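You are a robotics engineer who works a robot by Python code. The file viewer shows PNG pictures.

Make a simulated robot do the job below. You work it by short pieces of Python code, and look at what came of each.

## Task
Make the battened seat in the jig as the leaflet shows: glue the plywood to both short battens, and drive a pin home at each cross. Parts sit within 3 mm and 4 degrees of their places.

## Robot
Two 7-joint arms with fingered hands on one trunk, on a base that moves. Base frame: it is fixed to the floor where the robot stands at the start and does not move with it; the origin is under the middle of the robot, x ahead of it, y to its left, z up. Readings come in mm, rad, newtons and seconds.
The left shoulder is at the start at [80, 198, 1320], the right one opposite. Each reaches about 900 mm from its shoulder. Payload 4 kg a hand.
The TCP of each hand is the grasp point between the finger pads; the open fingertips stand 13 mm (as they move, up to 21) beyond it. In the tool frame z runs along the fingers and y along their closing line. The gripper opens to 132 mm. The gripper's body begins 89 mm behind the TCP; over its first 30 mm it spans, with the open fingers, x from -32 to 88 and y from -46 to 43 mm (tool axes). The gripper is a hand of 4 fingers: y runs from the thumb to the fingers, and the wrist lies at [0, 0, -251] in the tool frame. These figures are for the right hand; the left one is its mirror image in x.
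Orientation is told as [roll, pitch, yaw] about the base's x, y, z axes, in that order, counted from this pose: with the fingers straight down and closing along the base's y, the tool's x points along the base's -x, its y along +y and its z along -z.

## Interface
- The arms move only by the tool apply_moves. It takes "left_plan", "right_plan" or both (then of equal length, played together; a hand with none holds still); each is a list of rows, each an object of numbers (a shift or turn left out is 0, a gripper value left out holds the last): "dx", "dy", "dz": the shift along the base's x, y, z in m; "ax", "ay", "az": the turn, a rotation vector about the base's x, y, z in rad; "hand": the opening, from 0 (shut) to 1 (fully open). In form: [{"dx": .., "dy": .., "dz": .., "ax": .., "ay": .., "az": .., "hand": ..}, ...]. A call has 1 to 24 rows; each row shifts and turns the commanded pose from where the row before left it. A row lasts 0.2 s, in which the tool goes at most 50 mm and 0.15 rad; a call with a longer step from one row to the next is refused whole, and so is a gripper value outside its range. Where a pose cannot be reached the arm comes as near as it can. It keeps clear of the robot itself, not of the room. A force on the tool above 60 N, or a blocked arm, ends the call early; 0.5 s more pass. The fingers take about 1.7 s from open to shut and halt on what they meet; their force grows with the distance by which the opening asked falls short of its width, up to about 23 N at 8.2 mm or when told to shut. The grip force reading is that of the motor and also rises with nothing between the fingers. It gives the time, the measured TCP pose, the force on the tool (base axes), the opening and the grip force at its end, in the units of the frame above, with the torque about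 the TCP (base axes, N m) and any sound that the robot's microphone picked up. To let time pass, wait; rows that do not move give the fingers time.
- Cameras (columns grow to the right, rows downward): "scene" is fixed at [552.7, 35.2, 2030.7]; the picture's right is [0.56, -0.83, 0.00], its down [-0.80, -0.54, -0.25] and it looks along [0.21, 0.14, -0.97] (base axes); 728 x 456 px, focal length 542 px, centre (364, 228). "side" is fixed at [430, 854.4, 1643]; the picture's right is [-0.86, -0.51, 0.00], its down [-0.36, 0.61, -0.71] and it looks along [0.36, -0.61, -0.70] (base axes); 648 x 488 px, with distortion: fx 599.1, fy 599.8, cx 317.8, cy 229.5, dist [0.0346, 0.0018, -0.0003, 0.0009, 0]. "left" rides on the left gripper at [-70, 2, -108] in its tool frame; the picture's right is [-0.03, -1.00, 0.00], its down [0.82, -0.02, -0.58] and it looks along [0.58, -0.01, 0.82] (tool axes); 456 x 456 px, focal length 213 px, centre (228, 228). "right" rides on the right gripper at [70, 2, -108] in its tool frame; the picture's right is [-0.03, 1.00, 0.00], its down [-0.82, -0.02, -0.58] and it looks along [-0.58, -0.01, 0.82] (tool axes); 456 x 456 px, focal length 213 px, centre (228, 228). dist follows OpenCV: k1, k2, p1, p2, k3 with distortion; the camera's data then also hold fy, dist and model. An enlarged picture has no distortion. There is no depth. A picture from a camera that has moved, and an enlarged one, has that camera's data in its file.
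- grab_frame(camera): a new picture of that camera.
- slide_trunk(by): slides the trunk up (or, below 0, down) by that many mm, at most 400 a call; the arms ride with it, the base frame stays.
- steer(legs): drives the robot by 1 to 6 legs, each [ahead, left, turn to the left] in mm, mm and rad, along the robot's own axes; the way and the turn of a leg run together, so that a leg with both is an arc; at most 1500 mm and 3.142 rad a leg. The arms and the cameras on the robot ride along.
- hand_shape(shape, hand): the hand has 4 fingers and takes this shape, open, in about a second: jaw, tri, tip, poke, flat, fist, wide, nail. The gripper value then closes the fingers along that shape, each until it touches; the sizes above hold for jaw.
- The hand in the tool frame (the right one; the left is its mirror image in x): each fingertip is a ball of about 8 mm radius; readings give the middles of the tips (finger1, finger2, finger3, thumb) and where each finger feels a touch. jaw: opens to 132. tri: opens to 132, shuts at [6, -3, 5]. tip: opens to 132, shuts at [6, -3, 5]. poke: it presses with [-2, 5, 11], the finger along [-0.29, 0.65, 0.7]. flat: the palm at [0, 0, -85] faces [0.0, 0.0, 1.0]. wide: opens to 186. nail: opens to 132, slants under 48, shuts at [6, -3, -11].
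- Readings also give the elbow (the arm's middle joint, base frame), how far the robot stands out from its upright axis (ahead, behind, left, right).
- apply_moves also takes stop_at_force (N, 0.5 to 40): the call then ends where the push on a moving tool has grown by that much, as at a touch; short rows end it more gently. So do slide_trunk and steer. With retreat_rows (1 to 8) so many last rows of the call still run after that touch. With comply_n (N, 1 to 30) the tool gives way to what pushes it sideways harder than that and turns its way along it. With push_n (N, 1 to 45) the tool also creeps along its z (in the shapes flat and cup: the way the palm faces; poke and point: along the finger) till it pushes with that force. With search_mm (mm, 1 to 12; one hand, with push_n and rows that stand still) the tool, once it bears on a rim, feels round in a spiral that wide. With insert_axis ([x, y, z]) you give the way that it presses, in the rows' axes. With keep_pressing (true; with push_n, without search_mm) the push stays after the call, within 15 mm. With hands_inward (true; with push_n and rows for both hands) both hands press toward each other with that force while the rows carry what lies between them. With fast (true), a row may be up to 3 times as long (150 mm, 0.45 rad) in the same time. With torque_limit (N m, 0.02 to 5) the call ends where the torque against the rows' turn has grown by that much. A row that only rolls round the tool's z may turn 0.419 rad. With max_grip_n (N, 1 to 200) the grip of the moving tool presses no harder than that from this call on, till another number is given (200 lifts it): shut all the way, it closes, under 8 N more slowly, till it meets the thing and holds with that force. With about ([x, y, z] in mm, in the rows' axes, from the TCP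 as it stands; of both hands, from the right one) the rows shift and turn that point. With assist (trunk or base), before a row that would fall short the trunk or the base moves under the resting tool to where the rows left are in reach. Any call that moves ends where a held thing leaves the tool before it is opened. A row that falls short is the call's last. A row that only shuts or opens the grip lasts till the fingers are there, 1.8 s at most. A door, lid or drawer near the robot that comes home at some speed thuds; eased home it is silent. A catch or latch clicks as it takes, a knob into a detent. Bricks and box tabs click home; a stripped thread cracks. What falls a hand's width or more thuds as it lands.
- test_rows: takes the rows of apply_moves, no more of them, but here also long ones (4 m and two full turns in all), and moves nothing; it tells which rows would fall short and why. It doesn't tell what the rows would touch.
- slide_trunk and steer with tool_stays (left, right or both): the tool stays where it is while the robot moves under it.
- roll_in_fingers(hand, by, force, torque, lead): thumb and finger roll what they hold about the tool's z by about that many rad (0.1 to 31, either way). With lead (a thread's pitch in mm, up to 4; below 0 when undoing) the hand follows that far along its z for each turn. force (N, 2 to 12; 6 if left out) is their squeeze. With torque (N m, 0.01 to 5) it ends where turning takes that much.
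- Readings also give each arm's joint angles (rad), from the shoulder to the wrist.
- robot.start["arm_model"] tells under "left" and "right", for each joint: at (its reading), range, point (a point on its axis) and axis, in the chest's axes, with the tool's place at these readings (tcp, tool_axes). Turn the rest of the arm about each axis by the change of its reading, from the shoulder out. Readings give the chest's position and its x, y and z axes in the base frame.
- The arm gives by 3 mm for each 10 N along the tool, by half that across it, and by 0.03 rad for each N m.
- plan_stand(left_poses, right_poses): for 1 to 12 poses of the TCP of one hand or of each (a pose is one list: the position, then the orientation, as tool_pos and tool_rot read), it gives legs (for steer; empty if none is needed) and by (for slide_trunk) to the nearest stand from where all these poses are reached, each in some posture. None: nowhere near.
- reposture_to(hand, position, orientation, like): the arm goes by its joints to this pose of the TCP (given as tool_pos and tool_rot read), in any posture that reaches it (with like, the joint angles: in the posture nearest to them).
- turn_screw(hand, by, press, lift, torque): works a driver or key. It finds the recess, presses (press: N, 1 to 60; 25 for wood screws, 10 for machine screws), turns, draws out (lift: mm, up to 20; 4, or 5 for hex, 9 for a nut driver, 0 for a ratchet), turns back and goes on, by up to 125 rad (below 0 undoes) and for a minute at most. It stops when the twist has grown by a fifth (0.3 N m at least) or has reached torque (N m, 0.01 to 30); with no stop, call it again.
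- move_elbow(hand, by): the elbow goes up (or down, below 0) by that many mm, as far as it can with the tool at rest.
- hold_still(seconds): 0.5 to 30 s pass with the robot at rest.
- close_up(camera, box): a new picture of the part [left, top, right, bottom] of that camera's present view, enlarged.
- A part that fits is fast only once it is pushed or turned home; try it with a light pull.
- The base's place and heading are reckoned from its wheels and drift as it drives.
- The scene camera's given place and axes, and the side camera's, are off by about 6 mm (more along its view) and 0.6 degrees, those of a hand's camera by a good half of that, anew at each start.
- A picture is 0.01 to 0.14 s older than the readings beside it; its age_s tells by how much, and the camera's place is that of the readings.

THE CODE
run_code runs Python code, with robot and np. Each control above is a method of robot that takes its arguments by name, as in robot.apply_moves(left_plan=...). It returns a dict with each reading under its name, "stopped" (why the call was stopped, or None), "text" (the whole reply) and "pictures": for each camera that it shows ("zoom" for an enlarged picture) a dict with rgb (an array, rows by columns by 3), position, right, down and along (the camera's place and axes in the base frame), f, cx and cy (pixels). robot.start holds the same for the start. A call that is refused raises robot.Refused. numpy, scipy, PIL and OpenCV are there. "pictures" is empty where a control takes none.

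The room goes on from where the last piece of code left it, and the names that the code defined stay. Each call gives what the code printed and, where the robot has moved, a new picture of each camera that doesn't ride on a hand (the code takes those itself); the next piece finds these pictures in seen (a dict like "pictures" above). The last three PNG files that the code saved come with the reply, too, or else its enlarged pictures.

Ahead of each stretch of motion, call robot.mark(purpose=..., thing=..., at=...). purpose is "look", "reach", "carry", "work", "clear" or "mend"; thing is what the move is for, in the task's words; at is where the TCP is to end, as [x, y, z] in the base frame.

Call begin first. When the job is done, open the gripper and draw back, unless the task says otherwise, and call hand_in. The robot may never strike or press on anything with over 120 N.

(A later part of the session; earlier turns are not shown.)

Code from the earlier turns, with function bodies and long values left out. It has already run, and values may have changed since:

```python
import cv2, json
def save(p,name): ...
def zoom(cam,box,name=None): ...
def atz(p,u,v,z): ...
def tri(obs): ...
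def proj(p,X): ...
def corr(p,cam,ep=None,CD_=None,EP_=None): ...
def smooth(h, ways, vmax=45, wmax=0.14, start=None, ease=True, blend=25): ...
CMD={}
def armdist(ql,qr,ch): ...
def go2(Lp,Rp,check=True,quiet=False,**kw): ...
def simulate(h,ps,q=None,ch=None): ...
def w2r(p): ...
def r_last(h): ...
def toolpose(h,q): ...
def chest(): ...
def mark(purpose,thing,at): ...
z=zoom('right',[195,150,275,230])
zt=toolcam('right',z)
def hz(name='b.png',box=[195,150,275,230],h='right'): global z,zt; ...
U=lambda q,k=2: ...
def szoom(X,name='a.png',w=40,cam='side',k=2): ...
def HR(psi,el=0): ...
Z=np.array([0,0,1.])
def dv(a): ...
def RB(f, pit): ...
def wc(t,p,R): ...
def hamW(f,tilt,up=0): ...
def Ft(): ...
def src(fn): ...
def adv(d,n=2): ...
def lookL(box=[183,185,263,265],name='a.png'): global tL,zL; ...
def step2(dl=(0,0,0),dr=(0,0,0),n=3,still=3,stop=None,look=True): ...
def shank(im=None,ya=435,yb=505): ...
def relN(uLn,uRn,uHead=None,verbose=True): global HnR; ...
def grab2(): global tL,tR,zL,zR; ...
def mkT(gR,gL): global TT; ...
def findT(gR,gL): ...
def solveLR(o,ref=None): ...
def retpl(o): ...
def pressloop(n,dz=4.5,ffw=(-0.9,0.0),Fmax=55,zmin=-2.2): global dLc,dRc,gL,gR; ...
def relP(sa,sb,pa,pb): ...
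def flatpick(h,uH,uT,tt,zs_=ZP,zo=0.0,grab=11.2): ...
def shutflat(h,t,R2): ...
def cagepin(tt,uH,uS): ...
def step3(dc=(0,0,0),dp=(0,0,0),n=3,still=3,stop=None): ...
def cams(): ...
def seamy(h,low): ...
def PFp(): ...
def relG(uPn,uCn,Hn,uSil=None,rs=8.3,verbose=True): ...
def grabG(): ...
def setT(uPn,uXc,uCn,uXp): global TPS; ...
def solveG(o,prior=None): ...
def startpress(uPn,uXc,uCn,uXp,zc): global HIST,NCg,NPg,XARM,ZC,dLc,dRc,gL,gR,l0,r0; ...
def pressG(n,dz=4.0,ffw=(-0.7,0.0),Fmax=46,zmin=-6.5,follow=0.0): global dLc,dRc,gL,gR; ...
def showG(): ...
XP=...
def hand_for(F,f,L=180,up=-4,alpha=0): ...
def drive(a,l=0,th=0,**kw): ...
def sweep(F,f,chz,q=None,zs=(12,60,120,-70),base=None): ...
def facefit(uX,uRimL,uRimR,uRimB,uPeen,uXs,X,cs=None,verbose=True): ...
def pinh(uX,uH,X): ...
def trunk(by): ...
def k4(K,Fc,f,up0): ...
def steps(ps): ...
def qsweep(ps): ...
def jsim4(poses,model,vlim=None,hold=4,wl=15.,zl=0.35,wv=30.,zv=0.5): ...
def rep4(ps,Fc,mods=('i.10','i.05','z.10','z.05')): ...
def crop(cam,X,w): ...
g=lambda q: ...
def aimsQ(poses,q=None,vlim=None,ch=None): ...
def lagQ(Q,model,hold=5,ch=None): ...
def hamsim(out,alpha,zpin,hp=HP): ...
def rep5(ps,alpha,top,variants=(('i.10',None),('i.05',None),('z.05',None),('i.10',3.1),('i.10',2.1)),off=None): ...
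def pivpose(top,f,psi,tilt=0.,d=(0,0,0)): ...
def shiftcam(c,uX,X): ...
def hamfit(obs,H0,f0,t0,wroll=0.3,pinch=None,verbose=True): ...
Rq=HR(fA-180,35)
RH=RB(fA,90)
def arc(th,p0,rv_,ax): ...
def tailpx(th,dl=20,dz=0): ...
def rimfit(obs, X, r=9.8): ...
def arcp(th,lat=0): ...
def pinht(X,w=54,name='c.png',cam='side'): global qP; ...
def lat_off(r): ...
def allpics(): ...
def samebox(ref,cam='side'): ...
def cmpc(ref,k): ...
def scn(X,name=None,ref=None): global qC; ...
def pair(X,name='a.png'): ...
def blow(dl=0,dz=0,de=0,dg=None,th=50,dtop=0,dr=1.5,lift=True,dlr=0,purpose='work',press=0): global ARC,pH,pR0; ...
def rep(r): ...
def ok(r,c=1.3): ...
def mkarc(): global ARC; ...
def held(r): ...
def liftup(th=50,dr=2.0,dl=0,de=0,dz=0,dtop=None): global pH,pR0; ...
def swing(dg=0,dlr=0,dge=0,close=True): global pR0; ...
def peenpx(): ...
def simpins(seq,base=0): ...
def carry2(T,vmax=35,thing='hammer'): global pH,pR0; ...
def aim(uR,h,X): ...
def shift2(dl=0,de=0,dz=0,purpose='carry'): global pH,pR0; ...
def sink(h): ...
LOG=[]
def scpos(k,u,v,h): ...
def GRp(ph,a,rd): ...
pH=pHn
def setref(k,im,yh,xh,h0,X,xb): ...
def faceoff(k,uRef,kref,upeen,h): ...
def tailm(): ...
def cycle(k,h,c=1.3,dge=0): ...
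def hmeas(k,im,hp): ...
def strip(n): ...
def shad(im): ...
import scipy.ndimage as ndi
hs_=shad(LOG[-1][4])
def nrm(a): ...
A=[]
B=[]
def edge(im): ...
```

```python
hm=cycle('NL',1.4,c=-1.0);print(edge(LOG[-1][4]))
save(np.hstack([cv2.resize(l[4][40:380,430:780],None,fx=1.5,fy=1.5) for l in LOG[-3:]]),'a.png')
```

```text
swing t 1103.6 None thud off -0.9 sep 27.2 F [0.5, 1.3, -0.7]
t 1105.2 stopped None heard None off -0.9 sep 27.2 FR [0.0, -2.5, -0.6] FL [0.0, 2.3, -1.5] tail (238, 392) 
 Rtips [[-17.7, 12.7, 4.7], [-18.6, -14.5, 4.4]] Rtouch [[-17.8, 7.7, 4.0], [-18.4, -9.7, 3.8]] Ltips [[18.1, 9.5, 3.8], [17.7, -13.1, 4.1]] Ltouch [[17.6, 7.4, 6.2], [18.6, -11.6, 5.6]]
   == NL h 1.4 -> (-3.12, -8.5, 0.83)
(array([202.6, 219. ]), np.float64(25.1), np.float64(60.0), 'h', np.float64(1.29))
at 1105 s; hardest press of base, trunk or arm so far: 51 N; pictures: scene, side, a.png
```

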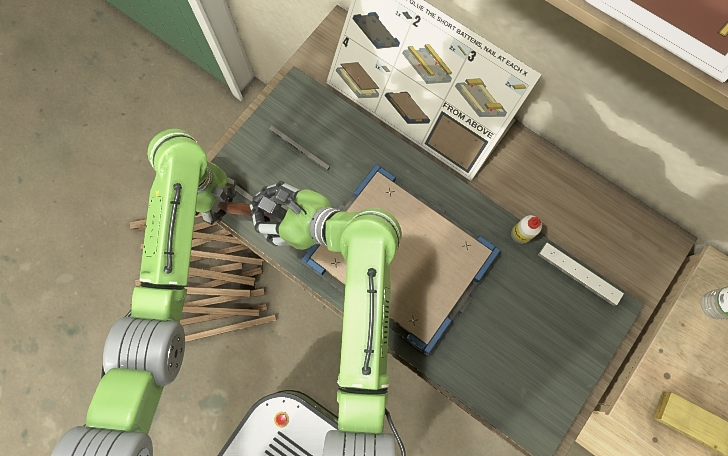

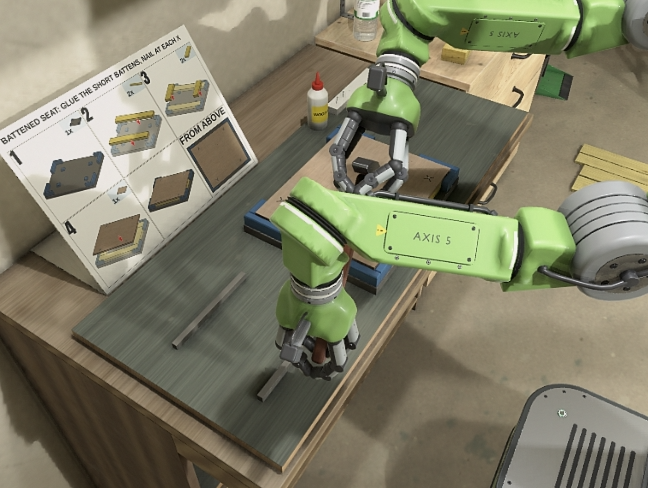

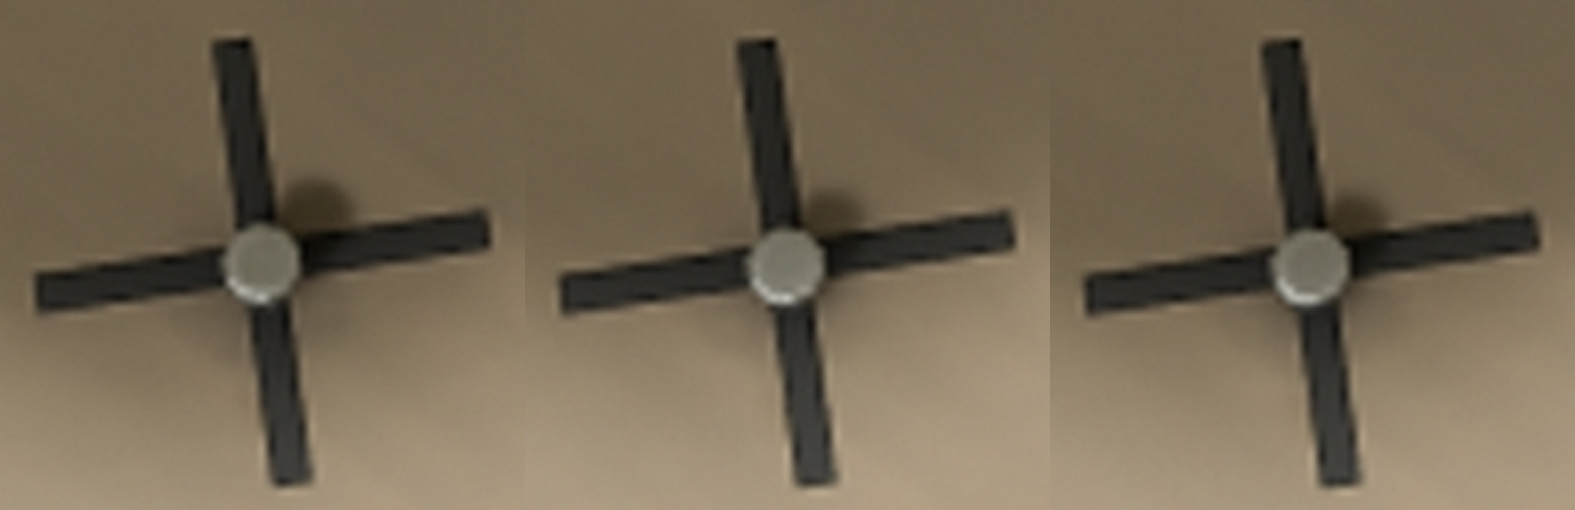

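```python
import linecache
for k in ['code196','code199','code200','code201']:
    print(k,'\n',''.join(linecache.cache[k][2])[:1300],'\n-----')
pL,RL=r_last('left');pr,Rr=r_last('right')
Hn=CMD['left'][0]+RH@[17.7,-1.8,4.0];Gn=CMD['right'][0]+Rq@[-18.2,-0.9,4.3]
print('hinge read',pL+RL@[17.7,-1.8,4.0],'cmd',Hn,'pinch read',pr+Rr@[-18.2,-0.9,4.3],'cmd',Gn)
def Rgrip(ee,roll):
    # tool x along ee; roll 0 = from the peen side, 90 = from the cheek that is to lie up
    n=np.cross(Z,ee);n/=np.linalg.norm(n);u=np.cross(ee,n);a=np.radians(roll);zz=-np.cos(a)*u+np.sin(a)*n
    return np.array([ee,np.cross(zz,ee),zz]).T
Hr=pL+RL@[17.7,-1.8,4.0];Gr=pr+Rr@[-18.2,-0.9,4.3];ee=(Gr-Hr)/np.linalg.norm(Gr-Hr);Hd=Gr+43*ee;print(ee,np.degrees(np.arcsin(ee[2])),Hd)
Rh=Rgrip(ee,90);Ph_=Hd-98*ee-Rh@[0,0,4]
ps=smooth('left',[(Hr-10*ee,Rgrip(ee,15)),(Ph_,Rh)]);Q,E,Mg=simulate('left',ps);print(len(ps),E.max());print(Q[::2].round(2),Mg.round())
```

```text
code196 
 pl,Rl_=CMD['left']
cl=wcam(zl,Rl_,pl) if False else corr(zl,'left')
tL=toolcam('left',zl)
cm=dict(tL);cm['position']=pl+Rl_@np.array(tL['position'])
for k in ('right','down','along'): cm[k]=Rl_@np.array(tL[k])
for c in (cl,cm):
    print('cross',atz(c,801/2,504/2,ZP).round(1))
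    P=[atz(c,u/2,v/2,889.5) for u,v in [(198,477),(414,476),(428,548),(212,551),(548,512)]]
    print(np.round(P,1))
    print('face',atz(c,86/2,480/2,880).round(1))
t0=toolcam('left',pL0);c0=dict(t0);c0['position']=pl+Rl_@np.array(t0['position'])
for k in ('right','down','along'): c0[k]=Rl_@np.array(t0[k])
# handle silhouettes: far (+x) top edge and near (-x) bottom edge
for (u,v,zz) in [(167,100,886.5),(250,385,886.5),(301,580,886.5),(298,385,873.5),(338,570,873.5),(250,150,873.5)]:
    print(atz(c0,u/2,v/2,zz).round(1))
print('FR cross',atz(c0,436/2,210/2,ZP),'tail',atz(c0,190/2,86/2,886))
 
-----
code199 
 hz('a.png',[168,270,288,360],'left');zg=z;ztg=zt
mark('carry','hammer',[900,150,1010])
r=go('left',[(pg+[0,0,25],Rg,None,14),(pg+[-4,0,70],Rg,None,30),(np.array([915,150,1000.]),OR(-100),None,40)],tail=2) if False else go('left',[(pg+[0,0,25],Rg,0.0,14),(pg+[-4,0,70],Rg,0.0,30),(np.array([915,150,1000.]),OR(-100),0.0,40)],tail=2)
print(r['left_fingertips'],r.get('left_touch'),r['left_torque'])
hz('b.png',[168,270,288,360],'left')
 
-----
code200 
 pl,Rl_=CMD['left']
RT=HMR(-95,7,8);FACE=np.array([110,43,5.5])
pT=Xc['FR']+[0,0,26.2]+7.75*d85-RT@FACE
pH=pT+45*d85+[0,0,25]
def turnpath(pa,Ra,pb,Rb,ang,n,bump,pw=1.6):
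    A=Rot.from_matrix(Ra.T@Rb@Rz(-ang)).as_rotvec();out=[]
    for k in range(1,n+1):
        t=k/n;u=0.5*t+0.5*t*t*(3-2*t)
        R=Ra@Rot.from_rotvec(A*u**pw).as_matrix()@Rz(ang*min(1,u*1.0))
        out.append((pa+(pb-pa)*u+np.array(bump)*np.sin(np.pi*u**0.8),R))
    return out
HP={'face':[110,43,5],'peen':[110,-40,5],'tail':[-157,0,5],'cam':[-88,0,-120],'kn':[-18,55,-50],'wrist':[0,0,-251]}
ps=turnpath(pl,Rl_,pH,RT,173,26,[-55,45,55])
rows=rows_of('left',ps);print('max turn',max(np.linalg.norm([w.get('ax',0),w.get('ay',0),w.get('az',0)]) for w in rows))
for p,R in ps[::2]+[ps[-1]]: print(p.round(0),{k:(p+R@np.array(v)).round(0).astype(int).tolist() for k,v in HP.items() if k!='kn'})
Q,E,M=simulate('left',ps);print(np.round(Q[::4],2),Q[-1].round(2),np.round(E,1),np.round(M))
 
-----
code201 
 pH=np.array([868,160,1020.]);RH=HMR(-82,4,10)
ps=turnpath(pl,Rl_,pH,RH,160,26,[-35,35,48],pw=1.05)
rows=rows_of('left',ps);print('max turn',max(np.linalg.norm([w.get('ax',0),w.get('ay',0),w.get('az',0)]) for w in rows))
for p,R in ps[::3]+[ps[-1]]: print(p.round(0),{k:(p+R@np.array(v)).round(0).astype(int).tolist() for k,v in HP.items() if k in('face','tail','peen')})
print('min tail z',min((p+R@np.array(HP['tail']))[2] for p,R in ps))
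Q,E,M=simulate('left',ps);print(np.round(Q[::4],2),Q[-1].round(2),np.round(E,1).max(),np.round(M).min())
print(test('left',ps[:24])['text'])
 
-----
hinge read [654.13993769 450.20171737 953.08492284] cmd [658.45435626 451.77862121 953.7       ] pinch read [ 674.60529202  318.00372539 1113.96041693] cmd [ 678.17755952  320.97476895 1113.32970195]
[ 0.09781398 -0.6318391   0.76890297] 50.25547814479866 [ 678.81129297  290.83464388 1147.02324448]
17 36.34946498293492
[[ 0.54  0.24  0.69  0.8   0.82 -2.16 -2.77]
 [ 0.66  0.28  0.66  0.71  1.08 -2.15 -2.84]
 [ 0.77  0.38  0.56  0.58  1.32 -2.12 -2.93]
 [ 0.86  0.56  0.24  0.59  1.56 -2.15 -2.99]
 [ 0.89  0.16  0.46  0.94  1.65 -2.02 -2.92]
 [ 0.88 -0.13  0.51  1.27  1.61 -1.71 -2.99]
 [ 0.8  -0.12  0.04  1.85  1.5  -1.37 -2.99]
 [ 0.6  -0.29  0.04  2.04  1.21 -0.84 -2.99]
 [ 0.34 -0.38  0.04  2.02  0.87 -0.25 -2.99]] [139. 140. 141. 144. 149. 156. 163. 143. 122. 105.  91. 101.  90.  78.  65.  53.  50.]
at 1105 s; hardest press of base, trunk or arm so far: 51 N; pictures: none, as the robot has not moved
```

```python
def dirv(f,p): return np.cos(np.radians(p))*dv(f)+np.sin(np.radians(p))*Z
RF=RB(87.3,90)
def trial(f,p,G,roll=90,L=112,verbose=True):
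    ee=dirv(f,p);Hh_=G-208*ee;Rl=RB(f,90);Rr_=HR(f-180,35)
    Lp=smooth('left',[(Hh_-Rl@[17.7,0,4],Rl)]);Rp=smooth('right',[(G-Rr_@[-18.2,0,4.3],Rr_)])
    Q,E,Mg=simulate('left',Lp);Qr,Er,Mr=simulate('right',Rp)
    Hd=G+43*ee;Rh=Rgrip(ee,roll);P=Hd-L*ee-Rh@[0,0,4]
    p2=smooth('left',[(P,Rh)],start=Lp[-1][:2]);Q2,E2,M2=simulate('left',p2,Q[-1])
    print('f',f,'p',p,'err',E.max().round(1),Er.max().round(1),E2.max().round(1),'marg',Mg.min().round(),Mr.min().round(),M2.min().round(),'armdist',round(armdist(Q2[-1],Qr[-1],chest())))
    if verbose: print('  L level',Q[-1].round(2),'R',Qr[-1].round(2),'\n  L grip',Q2[-1].round(2))
    return P,Rh,Q2[-1]
for f,p in((278,0),(278,15),(265,0),(250,0)): trial(f,p,np.array([700,270,1080.]))
```

```text
f 278 p 0 err 0.0 0.0 35.3 marg 141.0 183.0 59.0 armdist 164
  L level [ 0.53  0.35  0.93  0.65  1.   -2.52 -2.54] R [-0.44  0.55  0.78  0.24  1.4  -1.57  0.64] 
  L grip [ 0.2  -0.11 -0.44  2.16 -0.13 -0.04 -2.99]
f 278 p 15 err 0.0 0.0 29.0 marg 142.0 183.0 58.0 armdist 170
  L level [ 0.52  0.33  0.8   0.73  0.88 -2.36 -2.65] R [-0.44  0.55  0.78  0.24  1.4  -1.57  0.64] 
  L grip [ 0.2  -0.22 -0.21  2.01  0.13 -0.03 -2.99]
f 265 p 0 err 0.0 0.0 123.1 marg 145.0 146.0 99.0 armdist 179
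  L level [ 0.49  0.62  0.67  0.57  0.89 -2.38 -2.83] R [-0.48  0.27  1.01  0.36  1.24 -1.37  0.81] 
  L grip [ 0.52  0.01 -0.44  2.07 -1.86  0.73 -1.63]
f 250 p 0 err 16.7 0.0 210.4 marg 150.0 111.0 146.0 armdist 196
  L level [ 0.42  1.17 -0.32  1.04  0.92 -2.42 -2.99] R [-0.55  0.04  1.19  0.46  0.97 -1.14  1.04] 
  L grip [ 0.59  0.3  -0.36  2.55  1.4  -1.69 -2.99]
at 1105 s; hardest press of base, trunk or arm so far: 51 N; pictures: none, as the robot has not moved
```

```python
pr,Rr=r_last('right');pL,RL=r_last('left')
Hr=pL+RL@[17.7,-1.8,4.0];Gr=pr+Rr@[-18.2,-0.9,4.3];ee=(Gr-Hr)/np.linalg.norm(Gr-Hr)
nn=np.cross(Z,ee);nn/=np.linalg.norm(nn);Aw0=np.array([ee,nn,np.cross(ee,nn)]).T
AR=Rq.T@Aw0;GRt=np.array([-18.2,-0.9,4.3]);print(AR.round(3))
def rpose(G,f):
    Aw=hamW(f,90);R=Aw@AR.T;return G-R@GRt,R
def hampts(p,R):
    G=p+R@GRt;A=R@AR;H=G+43*A[:,0]
    return np.array([H-s*A[:,0] for s in np.linspace(0,267,19)]+[H+s*A[:,2] for s in(-40,-20,20,43)])
print(hamW(87.3,90).round(2))
for f,G in((220,[700,130,1060]),(200,[700,130,1060]),(235,[700,130,1060]),(220,[720,100,1080])):
    G=np.array(G,float);p,R=rpose(G,f);Rp=smooth('right',[(p,R)]);Qr,Er,Mr=simulate('right',Rp)
    Rl=RB(f,90);P=G+(43-108)*dv(f)-Rl@[0,0,4]
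    Lp=smooth('left',[(pH+[0,35,150],RH),(P+[0,0,75],Rl),(P,Rl)]);Q,E,M=simulate('left',Lp)
    print(f,G,len(Rp),'R',Qr[-1].round(2),Er.max().round(1),Mr.min().round(),'L',Q[-1].round(2),E.max().round(1),M.min().round(),'armdist',round(armdist(Q[-1],Qr[-1],chest())))
```

```text
[[ 0.263  0.008  0.965]
 [ 0.009  1.    -0.011]
 [-0.965  0.011  0.263]]
[[ 0.05 -0.   -1.  ]
 [ 1.   -0.    0.05]
 [-0.   -1.    0.  ]]
220 [ 700.  130. 1060.] 18 R [-0.6   0.02 -0.22  1.8   1.75  0.21  1.29] 0.8 40.0 L [-0.1   0.43  0.7   0.81  1.01 -2.53 -2.91] 0.0 140.0 armdist 186
200 [ 700.  130. 1060.] 20 R [-0.85  0.13 -0.23  1.69  1.37  0.91  1.3 ] 30.2 57.0 L [-0.14  0.87 -0.21  1.38  1.24 -2.8  -2.99] 2.2 140.0 armdist 177
235 [ 700.  130. 1060.] 17 R [-0.39 -0.59  1.21  0.69  2.35 -0.44  0.98] 0.0 21.0 L [-0.08  0.34  0.84  0.76  1.   -2.52 -2.67] 0.0 140.0 armdist 186
220 [ 720.  100. 1080.] 18 R [-0.49 -0.14  0.1   1.69  2.51  0.13  0.57] 0.0 29.0 L [-0.15  0.58  0.62  0.73  0.99 -2.51 -2.88] 0.0 140.0 armdist 186
at 1105 s; hardest press of base, trunk or arm so far: 51 N; pictures: none, as the robot has not moved
```

```python
Gn=CMD['right'][0]+CMD['right'][1]@GRt;print('G now',Gn.round(1));print(hampts(*CMD['right'])[[0,18]].round(0))
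for G in [(700,250,1080),(700,200,1060),(720,200,1080),(700,150,1060),(740,150,1100),(680,100,1060)]:
  G=np.array(G,float)
  for f in (250,265,278,295,310):
    p,R=rpose(G,f)
    ps=smooth('right',[(p,R)])
    Q,E,M=simulate('right',ps)
    Rl=RB(f,90);P=G-65*dv(f)-Rl@[0,0,4]
    pl=smooth('left',[(pH+45*dv(98)+[0,0,15],RH),(pH+40*dv(98)+[0,0,170],RH),(P+[0,0,75],Rl),(P,Rl)])
    Ql,El,Ml=simulate('left',pl)
    print(G,f,'R n',len(ps),'err %.1f marg %.0f'%(E.max(),M.min()),Q[-1].round(2),'dq %.2f'%np.abs(np.diff(Q,axis=0)).max(),'| L err %.1f marg %.0f'%(El.max(),Ml.min()),Ql[-1].round(2))
```

```text
G now [ 678.2  321.  1113.3]
[[ 682.  294. 1146.]
 [ 656.  463.  941.]]
[ 700.  250. 1080.] 250 R n 16 err 0.0 marg 70 [-0.52 -0.24  1.15  0.41  2.19 -0.56  1.19] dq 0.10 | L err 0.0 marg 144 [ 0.16  0.29  0.96  0.73  1.07 -2.6  -2.6 ]
[ 700.  250. 1080.] 265 R n 15 err 0.0 marg 110 [-0.4   0.02  1.09  0.12  2.13 -1.    1.4 ] dq 0.07 | L err 0.0 marg 143 [ 0.18  0.18  1.1   0.68  1.05 -2.58 -2.37]
[ 700.  250. 1080.] 278 R n 14 err 0.0 marg 165 [-0.34  0.36  0.77  0.04  2.13 -1.34  1.52] dq 0.07 | L err 0.0 marg 129 [ 0.18  0.09  1.23  0.63  1.03 -2.56 -2.16]
[ 700.  250. 1080.] 295 R n 13 err 31.4 marg 188 [-0.3   0.94 -0.17  0.43  2.13 -1.71  1.74] dq 0.27 | L err 0.0 marg 108 [ 0.18 -0.03  1.39  0.58  1.   -2.52 -1.9 ]
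[ 700.  250. 1080.] 310 R n 13 err 86.0 marg 190 [-0.31  0.98 -0.16  0.44  2.21 -2.06  1.96] dq 0.44 | L err 0.0 marg 95 [ 0.16 -0.12  1.44  0.63  1.02 -2.55 -1.59]
[ 700.  200. 1060.] 250 R n 16 err 0.0 marg 59 [-0.41 -0.32  1.19  0.39  2.2  -0.71  1.22] dq 0.08 | L err 0.0 marg 142 [ 0.07  0.24  0.95  0.75  1.01 -2.54 -2.55]
[ 700.  200. 1060.] 265 R n 15 err 0.0 marg 105 [-0.29 -0.03  1.1   0.1   2.15 -1.14  1.41] dq 0.07 | L err 0.0 marg 135 [ 0.08  0.13  1.09  0.71  1.   -2.52 -2.32]
[ 700.  200. 1060.] 278 R n 14 err 0.0 marg 164 [-0.24  0.32  0.77  0.04  2.14 -1.46  1.54] dq 0.08 | L err 0.0 marg 125 [ 0.08  0.04  1.22  0.67  0.98 -2.49 -2.11]
[ 700.  200. 1060.] 295 R n 13 err 25.9 marg 187 [-0.22  0.74 -0.08  0.65  2.13 -1.79  1.88] dq 0.36 | L err 0.0 marg 104 [ 0.07 -0.08  1.37  0.62  0.95 -2.45 -1.84]
[ 700.  200. 1060.] 310 R n 13 err 86.5 marg 189 [-0.23  0.94 -0.16  0.44  2.24 -2.18  1.99] dq 0.43 | L err 0.0 marg 91 [ 0.05 -0.17  1.45  0.63  0.95 -2.46 -1.55]
[ 720.  200. 1080.] 250 R n 16 err 0.0 marg 67 [-0.39 -0.27  1.22  0.34  2.14 -0.71  1.29] dq 0.08 | L err 0.0 marg 144 [ 0.06  0.36  0.91  0.68  1.02 -2.55 -2.54]
[ 720.  200. 1080.] 265 R n 15 err 0.0 marg 117 [-0.28  0.04  1.1   0.06  2.13 -1.14  1.45] dq 0.07 | L err 0.0 marg 144 [ 0.07  0.25  1.06  0.63  1.01 -2.53 -2.3 ]
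[ 720.  200. 1080.] 278 R n 14 err 0.0 marg 176 [-0.23  0.4   0.72  0.04  2.13 -1.46  1.58] dq 0.08 | L err 0.0 marg 139 [ 0.08  0.16  1.19  0.59  0.99 -2.51 -2.09]
[ 720.  200. 1080.] 295 R n 13 err 32.4 marg 188 [-0.21  0.94 -0.17  0.44  2.15 -1.84  1.81] dq 0.30 | L err 0.0 marg 125 [ 0.07  0.04  1.35  0.53  0.97 -2.48 -1.81]
[ 720.  200. 1080.] 310 R n 13 err 94.1 marg 190 [-0.22  0.98 -0.16  0.44  2.26 -2.2   2.04] dq 0.48 | L err 0.0 marg 110 [ 0.05 -0.06  1.48  0.48  0.94 -2.44 -1.56]
[ 700.  150. 1060.] 250 R n 16 err 0.0 marg 46 [-0.28 -0.41  1.28  0.38  2.16 -0.84  1.31] dq 0.07 | L err 0.0 marg 137 [-0.03  0.23  0.98  0.73  1.   -2.52 -2.47]
[ 700.  150. 1060.] 265 R n 15 err 0.0 marg 98 [-0.18 -0.1   1.18  0.09  2.14 -1.26  1.48] dq 0.08 | L err 0.0 marg 130 [-0.02  0.12  1.13  0.68  0.98 -2.5  -2.23]
[ 700.  150. 1060.] 278 R n 14 err 0.0 marg 157 [-0.13  0.25  0.84  0.04  2.14 -1.58  1.61] dq 0.08 | L err 0.0 marg 122 [-0.03  0.02  1.25  0.64  0.96 -2.47 -2.02]
[ 700.  150. 1060.] 295 R n 13 err 13.1 marg 186 [-0.13  0.79 -0.11  0.57  2.17 -1.94  1.88] dq 0.21 | L err 0.0 marg 104 [-0.04 -0.1   1.4   0.59  0.93 -2.43 -1.74]
[ 700.  150. 1060.] 310 R n 13 err 80.5 marg 188 [-0.15  0.93 -0.16  0.44  2.3  -2.32  2.06] dq 0.40 | L err 0.0 marg 92 [-0.06 -0.16  1.41  0.68  0.98 -2.49 -1.41]
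[ 740.  150. 1100.] 250 R n 16 err 0.0 marg 64 [-0.25 -0.29  1.32  0.29  2.06 -0.85  1.43] dq 0.07 | L err 0.0 marg 144 [-0.03  0.47  0.87  0.6   1.02 -2.54 -2.46]
[ 740.  150. 1100.] 265 R n 15 err 0.0 marg 122 [-0.16  0.05  1.15  0.04  2.09 -1.26  1.57] dq 0.08 | L err 0.0 marg 144 [-0.02  0.36  1.03  0.54  1.01 -2.53 -2.21]
[ 740.  150. 1100.] 278 R n 14 err 0.0 marg 184 [-0.12  0.42  0.75  0.04  2.12 -1.58  1.68] dq 0.09 | L err 0.0 marg 142 [-0.02  0.27  1.17  0.49  0.99 -2.51 -2.  ]
[ 740.  150. 1100.] 295 R n 13 err 32.8 marg 188 [-0.12  0.97 -0.16  0.44  2.18 -1.96  1.9 ] dq 0.24 | L err 0.0 marg 136 [-0.04  0.16  1.33  0.42  0.97 -2.47 -1.71]
[ 740.  150. 1100.] 310 R n 13 err 93.7 marg 189 [-0.14  0.95 -0.12  0.51  2.36 -2.37  2.21] dq 0.54 | L err 0.0 marg 128 [-0.06  0.07  1.46  0.36  0.94 -2.44 -1.46]
[ 680.  100. 1060.] 250 R n 16 err 0.0 marg 25 [-0.15 -0.57  1.39  0.41  2.14 -0.99  1.39] dq 0.09 | L err 0.0 marg 124 [-0.13  0.13  1.09  0.72  1.01 -2.53 -2.36]
[ 680.  100. 1060.] 265 R n 15 err 0.0 marg 78 [-0.06 -0.25  1.3   0.12  2.13 -1.39  1.55] dq 0.08 | L err 0.0 marg 116 [-0.13  0.02  1.23  0.67  0.98 -2.5  -2.12]
[ 680.  100. 1060.] 278 R n 14 err 0.0 marg 136 [-0.03  0.09  1.02  0.04  2.14 -1.7   1.68] dq 0.09 | L err 0.0 marg 103 [-0.14 -0.08  1.35  0.64  0.96 -2.47 -1.91]
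[ 680.  100. 1060.] 295 R n 13 err 0.0 marg 185 [-0.04  0.75  0.25  0.04  2.19 -2.06  1.75] dq 0.10 | L err 0.0 marg 88 [-0.15 -0.16  1.38  0.72  1.   -2.52 -1.56]
[ 680.  100. 1060.] 310 R n 13 err 55.0 marg 187 [-0.07  0.85 -0.12  0.51  2.38 -2.46  2.17] dq 0.32 | L err 0.0 marg 81 [-0.18 -0.19  1.31  0.87  1.11 -2.65 -1.17]
at 1105 s; hardest press of base, trunk or arm so far: 51 N; pictures: none, as the robot has not moved
```

```python
def boxd(q,lo,hi):
    d=np.maximum(np.maximum(np.array(lo)-q,q-np.array(hi)),0);return np.linalg.norm(d,axis=-1)
def dleft(pl,Rl,pts):
    q=(pts-pl)@Rl
    return min(boxd(q,(-35,-45,-138),(35,45,13)).min(),boxd(q,(-95,-46,-260),(35,46,-85)).min())
Gh=np.array([700,200,1070.]);fh=262
pRh,RRh=rpose(Gh,fh);Rlh=RB(fh,90);Ph=Gh-65*dv(fh)-Rlh@[0,0,4]
Lp=smooth('left',[(pH+[0,15,110],RH,.36),(pH+[15,0,215],RB(274,90),.36),(Ph+[5,60,105],Rlh,.36),(Ph+[0,0,70],Rlh,.36)],vmax=40)
Rp=smooth('right',[(pRh,RRh)],wmax=.13)
Rp=[(CMD['right'][0],CMD['right'][1],None)]*3+Rp
n=max(len(Lp),len(Rp));print(len(Lp),len(Rp))
Lp2=[(CMD['left'][0],CMD['left'][1],.36)]*0+Lp
# stretch the left's last part so that both arrive together
Lp=smooth('left',[(pH+[0,15,110],RH,.36,40),(pH+[15,0,215],RB(274,90),.36,35),(Ph+[5,50,110],Rlh,.36,20),(Ph+[0,0,70],Rlh,.36,14)])
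Lp=[(a,b,.36) for a,b,c in Lp]
n=max(len(Lp),len(Rp));print(len(Lp),len(Rp))
Lp+= [Lp[-1]]*(n-len(Lp));Rp+=[Rp[-1]]*(n-len(Rp))
Ql,El,Ml=simulate('left',Lp);Qr,Er,Mr=simulate('right',Rp)
for i in range(n):
    hp=hampts(*Rp[i][:2]);print(i,Lp[i][0].round(0),'tail',hp[18].round(0),'d ham-left %.0f'%dleft(*Lp[i][:2],hp),'arm',np.round(armdist(Ql[i],Qr[i],chest()),0),'m %.0f %.0f'%(Ml[i],Mr[i]),'e %.1f %.1f'%(El[i],Er[i]))
print(Ql[-1].round(2),Qr[-1].round(2))
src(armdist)
```

```text
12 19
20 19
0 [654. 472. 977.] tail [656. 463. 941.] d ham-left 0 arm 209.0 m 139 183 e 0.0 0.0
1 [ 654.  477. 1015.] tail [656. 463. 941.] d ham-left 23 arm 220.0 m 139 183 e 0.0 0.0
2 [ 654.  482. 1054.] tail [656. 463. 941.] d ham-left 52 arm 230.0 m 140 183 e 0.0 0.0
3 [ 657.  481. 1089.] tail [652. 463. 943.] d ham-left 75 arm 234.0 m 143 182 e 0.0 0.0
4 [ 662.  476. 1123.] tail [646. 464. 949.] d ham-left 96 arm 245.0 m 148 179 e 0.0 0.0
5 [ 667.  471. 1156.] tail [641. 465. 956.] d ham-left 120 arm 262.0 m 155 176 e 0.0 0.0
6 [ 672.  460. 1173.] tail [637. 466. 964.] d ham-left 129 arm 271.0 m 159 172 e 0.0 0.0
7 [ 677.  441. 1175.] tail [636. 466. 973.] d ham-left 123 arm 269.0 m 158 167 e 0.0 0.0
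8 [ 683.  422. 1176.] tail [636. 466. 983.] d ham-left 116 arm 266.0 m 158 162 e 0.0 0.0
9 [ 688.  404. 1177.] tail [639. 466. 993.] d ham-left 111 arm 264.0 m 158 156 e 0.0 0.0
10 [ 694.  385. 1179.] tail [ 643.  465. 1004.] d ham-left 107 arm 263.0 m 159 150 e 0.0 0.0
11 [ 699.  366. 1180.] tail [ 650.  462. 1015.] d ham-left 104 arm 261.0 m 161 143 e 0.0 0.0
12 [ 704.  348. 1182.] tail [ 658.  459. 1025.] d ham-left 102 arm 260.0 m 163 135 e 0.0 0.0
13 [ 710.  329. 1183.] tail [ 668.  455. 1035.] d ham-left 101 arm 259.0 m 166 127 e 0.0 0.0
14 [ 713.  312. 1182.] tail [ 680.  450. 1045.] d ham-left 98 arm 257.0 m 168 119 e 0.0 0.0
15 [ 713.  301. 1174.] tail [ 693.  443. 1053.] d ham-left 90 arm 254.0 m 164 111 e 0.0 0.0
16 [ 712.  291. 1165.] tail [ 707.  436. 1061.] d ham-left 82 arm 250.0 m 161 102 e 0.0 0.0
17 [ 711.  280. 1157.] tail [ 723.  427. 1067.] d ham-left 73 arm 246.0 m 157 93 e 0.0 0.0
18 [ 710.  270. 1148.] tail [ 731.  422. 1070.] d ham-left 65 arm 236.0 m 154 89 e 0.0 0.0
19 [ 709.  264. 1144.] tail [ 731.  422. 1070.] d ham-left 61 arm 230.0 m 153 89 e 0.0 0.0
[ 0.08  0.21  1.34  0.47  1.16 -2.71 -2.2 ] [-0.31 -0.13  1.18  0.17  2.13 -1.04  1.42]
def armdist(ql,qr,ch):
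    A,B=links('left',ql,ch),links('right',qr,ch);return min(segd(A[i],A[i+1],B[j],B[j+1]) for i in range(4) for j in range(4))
at 1105 s; hardest press of base, trunk or arm so far: 51 N; pictures: none, as the robot has not moved
```

```python
mark('carry','hammer',pRh)
Lp0=[(CMD['left'][0],CMD['left'][1],.36)]+Lp
Rp0=[(CMD['right'][0],CMD['right'][1],None)]+Rp
r=go2(Lp0,Rp0)
print(r['left_fingertips'],r['right_fingertips'])
pl=robot.grab_frame(camera='left')['pictures']['left'];pr=robot.grab_frame(camera='right')['pictures']['right']
from PIL import Image
Image.fromarray(np.hstack([pl['rgb'],pr['rgb']])).resize((1824,912),Image.LANCZOS).save('a.png')
```

```text
t 1110.7 stopped: None
  left [708.1, 264.9, 1143.6] [ 0.5 -0.5 82.7] F [-0.8, 0.5, -0.8] T [-0.03, 0.01, 0.02] gap 49.0 grip 0.0 q [0.07, 0.175, 1.45, 0.342, 1.047, -2.59, -2.295]
  right [715.0, 187.6, 1070.7] [-89.7  -0.3 157. ] F [-0.3, 0.5, -2.6] T [-0.03, -0.03, -0.02] gap 5.7 grip 22.9 q [-0.304, -0.147, 1.059, 0.377, 2.082, -1.042, 1.492]
  >> left joints allow a turn about the tool's z of: [0.873, -5.411] | right joints allow a turn about the tool's z of: [1.571, -4.712] | hardest press of base, trunk or arm so far: 51 N | stops so far: 2
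   left read-cmd [-4.  -3.  -0.4] meanF None touch None
   right read-cmd [-3.  -4.7  1.7] meanF None touch [None, [-18.2, 7.8, 4.1], [-18.1, -9.6, 4.0], None]
[[-17.8, 31.5, 4.2], [19.0, 32.0, 4.9], [18.2, -31.6, 4.6], [-17.6, -32.0, 4.9]] [[18.4, 3.6, 3.8], [-17.7, 12.7, 4.7], [-18.6, -14.5, 4.4], [17.6, -4.7, 4.1]]
at 1111 s; hardest press of base, trunk or arm so far: 51 N; pictures: scene, side, a.png
```

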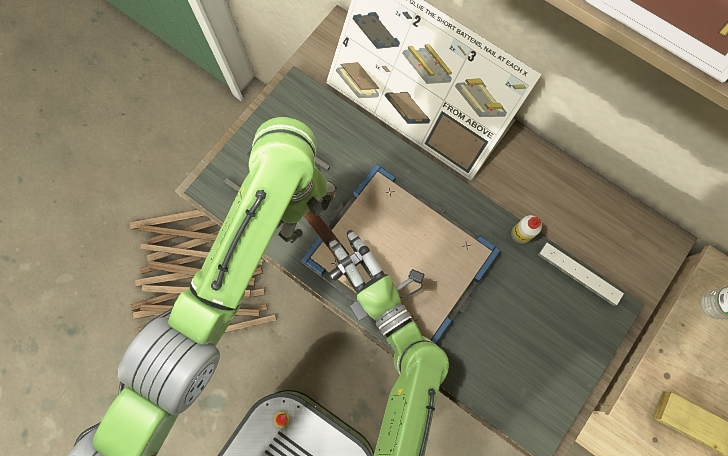

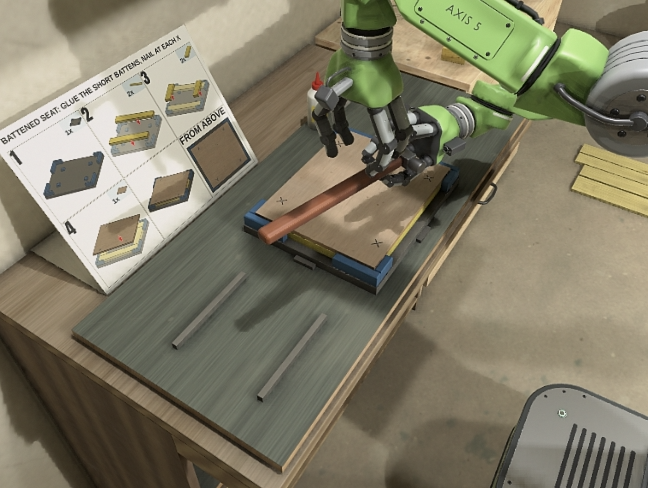

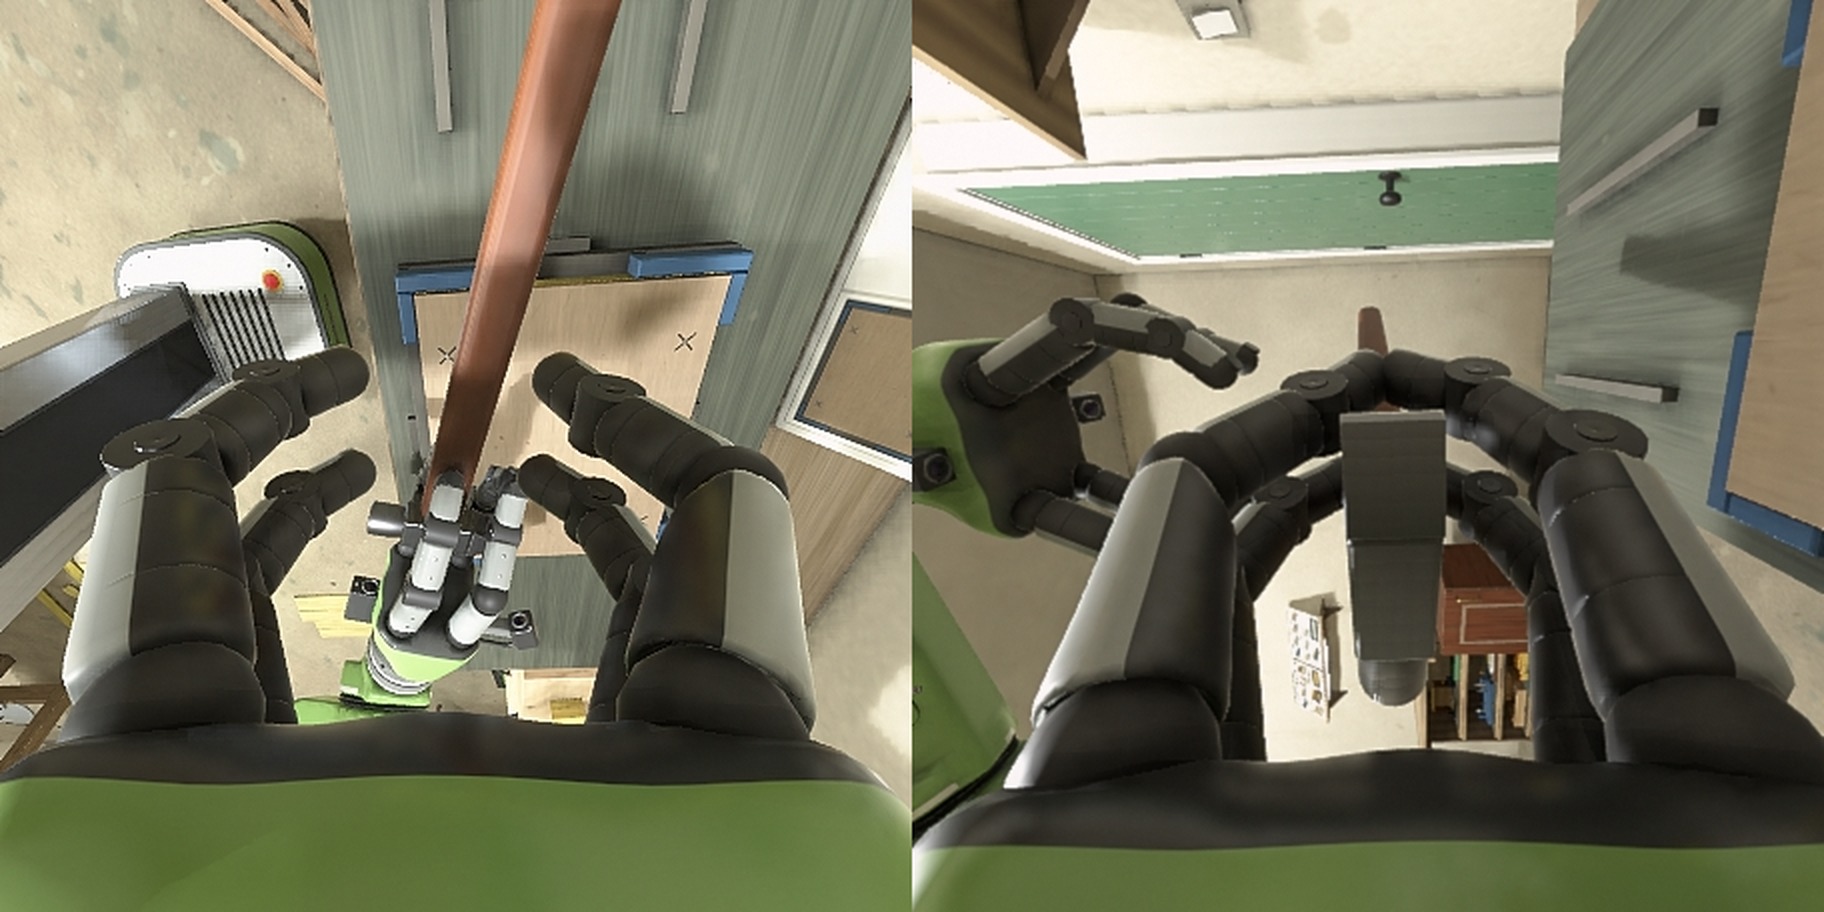

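```python
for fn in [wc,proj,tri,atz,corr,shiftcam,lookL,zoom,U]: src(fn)
ps_=seen['side'];
def big(c,box,s=4):
    return np.array(Image.fromarray(c['rgb']).crop(box).resize(((box[2]-box[0])*s,(box[3]-box[1])*s),Image.LANCZOS))
z1=robot.close_up(camera='side',box=[240,120,460,270])['pictures']['zoom'];Image.fromarray(z1['rgb']).resize((z1['rgb'].shape[1]*2,z1['rgb'].shape[0]*2),Image.LANCZOS).save('a.png')
z2=robot.close_up(camera='right',box=[188,130,268,210])['pictures']['zoom'];Image.fromarray(z2['rgb']).resize((912,912),Image.LANCZOS).save('b.png')
print(z1['rgb'].shape,z2['rgb'].shape)
```

```text
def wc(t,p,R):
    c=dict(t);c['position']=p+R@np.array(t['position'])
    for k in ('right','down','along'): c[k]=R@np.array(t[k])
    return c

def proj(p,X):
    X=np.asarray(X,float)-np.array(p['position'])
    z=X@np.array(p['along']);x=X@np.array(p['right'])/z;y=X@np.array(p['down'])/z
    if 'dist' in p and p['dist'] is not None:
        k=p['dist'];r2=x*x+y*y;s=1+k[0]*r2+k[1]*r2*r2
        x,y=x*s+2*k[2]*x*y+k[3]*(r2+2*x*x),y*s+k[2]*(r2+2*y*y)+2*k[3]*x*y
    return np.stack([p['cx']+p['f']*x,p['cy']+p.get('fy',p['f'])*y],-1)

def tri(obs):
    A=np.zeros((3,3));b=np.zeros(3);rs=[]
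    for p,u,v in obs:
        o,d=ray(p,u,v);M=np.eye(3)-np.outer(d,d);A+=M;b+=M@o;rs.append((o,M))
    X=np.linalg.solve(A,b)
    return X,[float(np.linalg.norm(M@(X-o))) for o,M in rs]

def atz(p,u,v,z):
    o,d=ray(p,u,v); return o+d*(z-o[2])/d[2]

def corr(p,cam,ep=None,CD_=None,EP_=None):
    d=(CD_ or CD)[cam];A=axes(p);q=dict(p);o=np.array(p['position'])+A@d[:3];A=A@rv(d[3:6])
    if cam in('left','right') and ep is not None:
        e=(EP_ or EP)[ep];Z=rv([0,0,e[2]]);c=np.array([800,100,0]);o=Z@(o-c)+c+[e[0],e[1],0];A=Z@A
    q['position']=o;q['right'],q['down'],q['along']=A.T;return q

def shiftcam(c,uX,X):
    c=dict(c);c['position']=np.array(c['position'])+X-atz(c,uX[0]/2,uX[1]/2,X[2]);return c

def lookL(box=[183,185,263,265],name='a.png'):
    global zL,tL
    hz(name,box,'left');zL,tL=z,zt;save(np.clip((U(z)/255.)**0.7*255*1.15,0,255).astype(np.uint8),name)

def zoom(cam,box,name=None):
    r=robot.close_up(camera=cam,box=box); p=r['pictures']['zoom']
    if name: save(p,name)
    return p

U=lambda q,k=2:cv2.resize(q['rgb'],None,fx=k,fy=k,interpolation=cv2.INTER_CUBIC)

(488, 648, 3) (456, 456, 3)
at 1111 s; hardest press of base, trunk or arm so far: 51 N; pictures: a.png, b.png
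```

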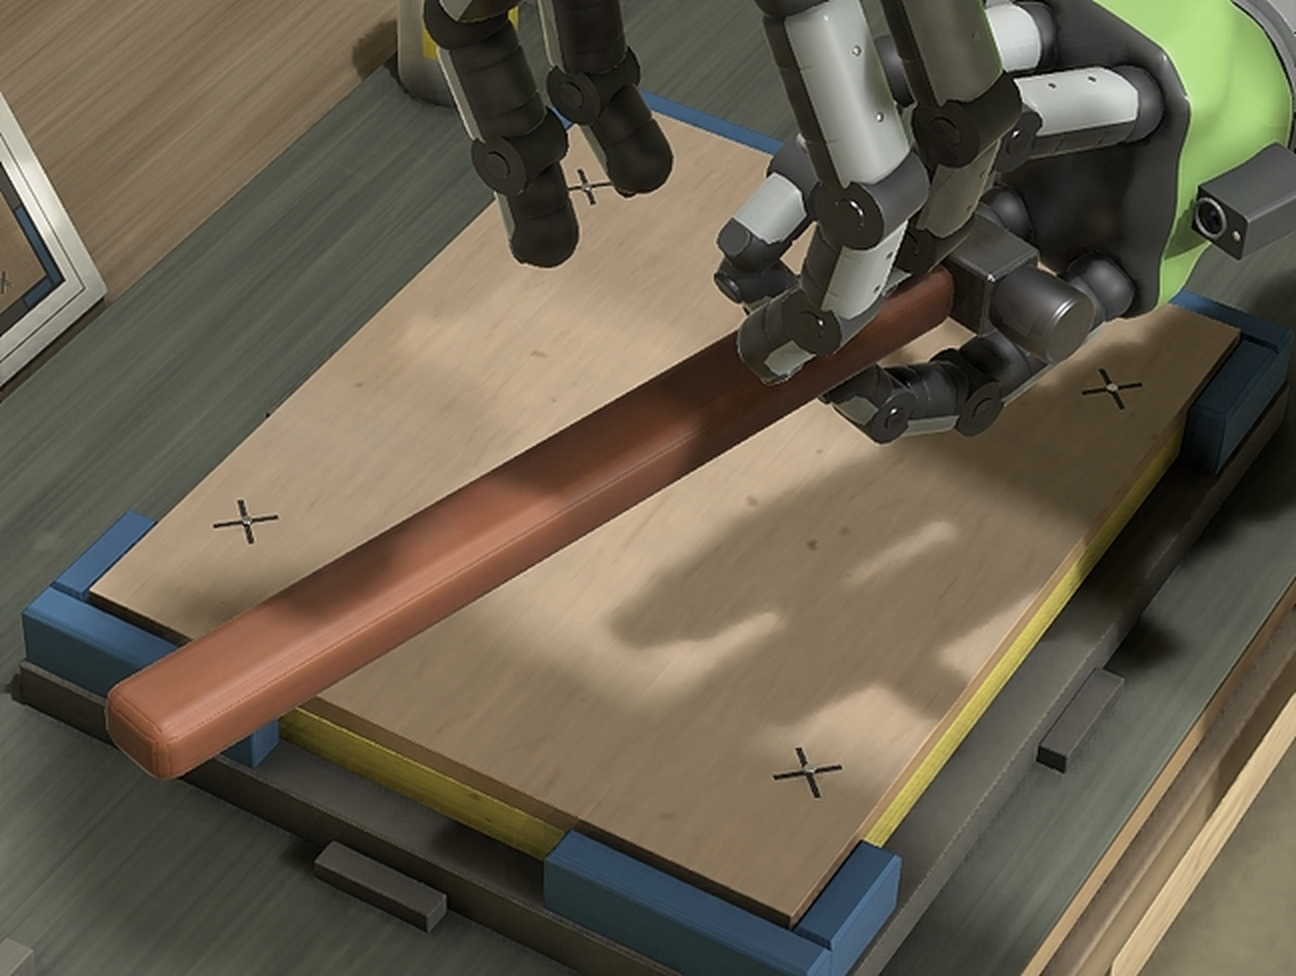

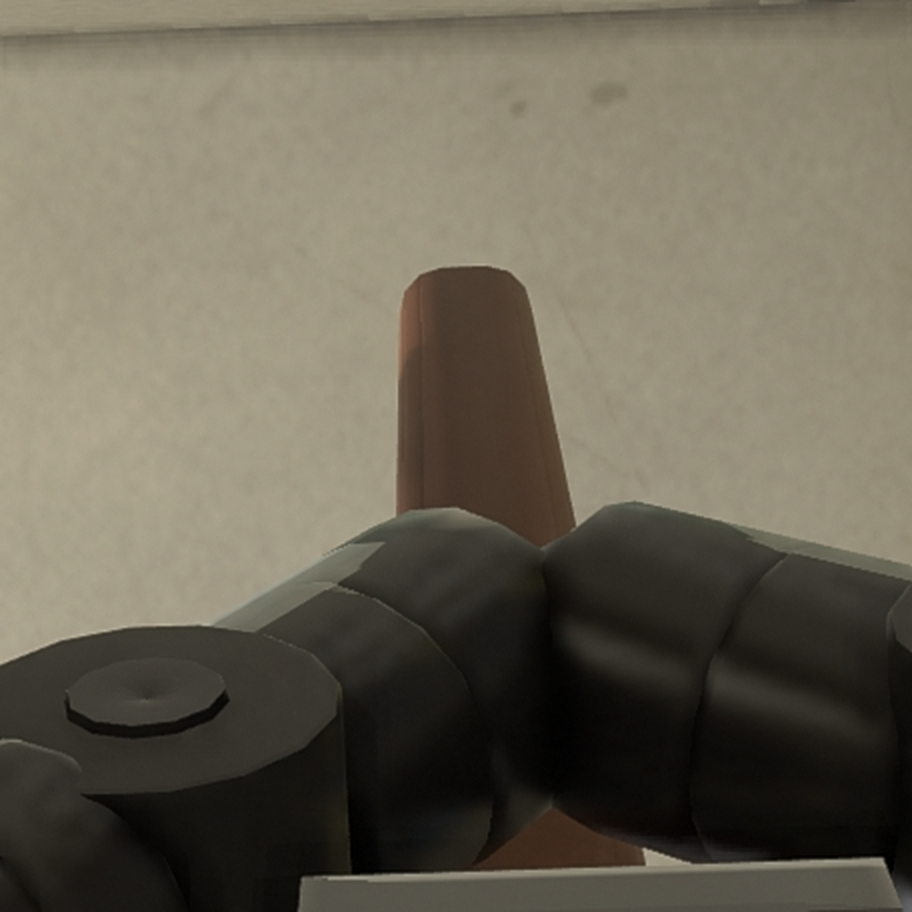

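```python
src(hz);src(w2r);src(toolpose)
cs=corr(z1,'side')
hz('b.png',[188,130,268,210],'right');zRr,tRr=z,zt
cr=wc(tRr,*CMD['right'])
X,res=tri([(cs,136/2,732/2),(cr,465/2,268/2)]);print('tail (rough)',X.round(1),res)
hz('c.png',[0,0,456,456],'left');zLl,tLl=z,zt
cl=wc(tLl,*CMD['left'])
Gc=CMD['right'][0]+CMD['right'][1]@GRt
print('G',Gc.round(1),'in left',(proj(cl,Gc)*2).round(0),'top tip',(proj(cl,Gc+[0,0,14])*2).round(0),'in side',(proj(cs,Gc)*2).round(0))
print('from side at z=1070', atz(cs,68,366,1070).round(1), 'at 1076',atz(cs,68,366,1076).round(1))
for u,v in [(537,0),(615,0),(492,200),(556,200),(447,400),(490,400)]:
    print((u,v),atz(cl,u/2,v/2,1072).round(1))
```

```text
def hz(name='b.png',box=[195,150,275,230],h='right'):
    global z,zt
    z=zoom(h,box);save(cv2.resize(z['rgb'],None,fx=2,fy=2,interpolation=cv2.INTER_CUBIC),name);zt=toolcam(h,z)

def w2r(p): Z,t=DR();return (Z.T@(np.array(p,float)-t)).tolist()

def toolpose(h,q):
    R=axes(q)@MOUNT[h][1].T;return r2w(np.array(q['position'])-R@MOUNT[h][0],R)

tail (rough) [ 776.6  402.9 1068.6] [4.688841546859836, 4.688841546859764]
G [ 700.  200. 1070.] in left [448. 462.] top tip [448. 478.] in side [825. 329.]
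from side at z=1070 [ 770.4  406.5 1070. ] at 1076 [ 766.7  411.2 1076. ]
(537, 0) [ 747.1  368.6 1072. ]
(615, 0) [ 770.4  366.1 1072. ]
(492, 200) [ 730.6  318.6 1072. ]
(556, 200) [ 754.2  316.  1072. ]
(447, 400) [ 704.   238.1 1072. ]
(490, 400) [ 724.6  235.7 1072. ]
at 1111 s; hardest press of base, trunk or arm so far: 51 N; pictures: b.png, c.png
```

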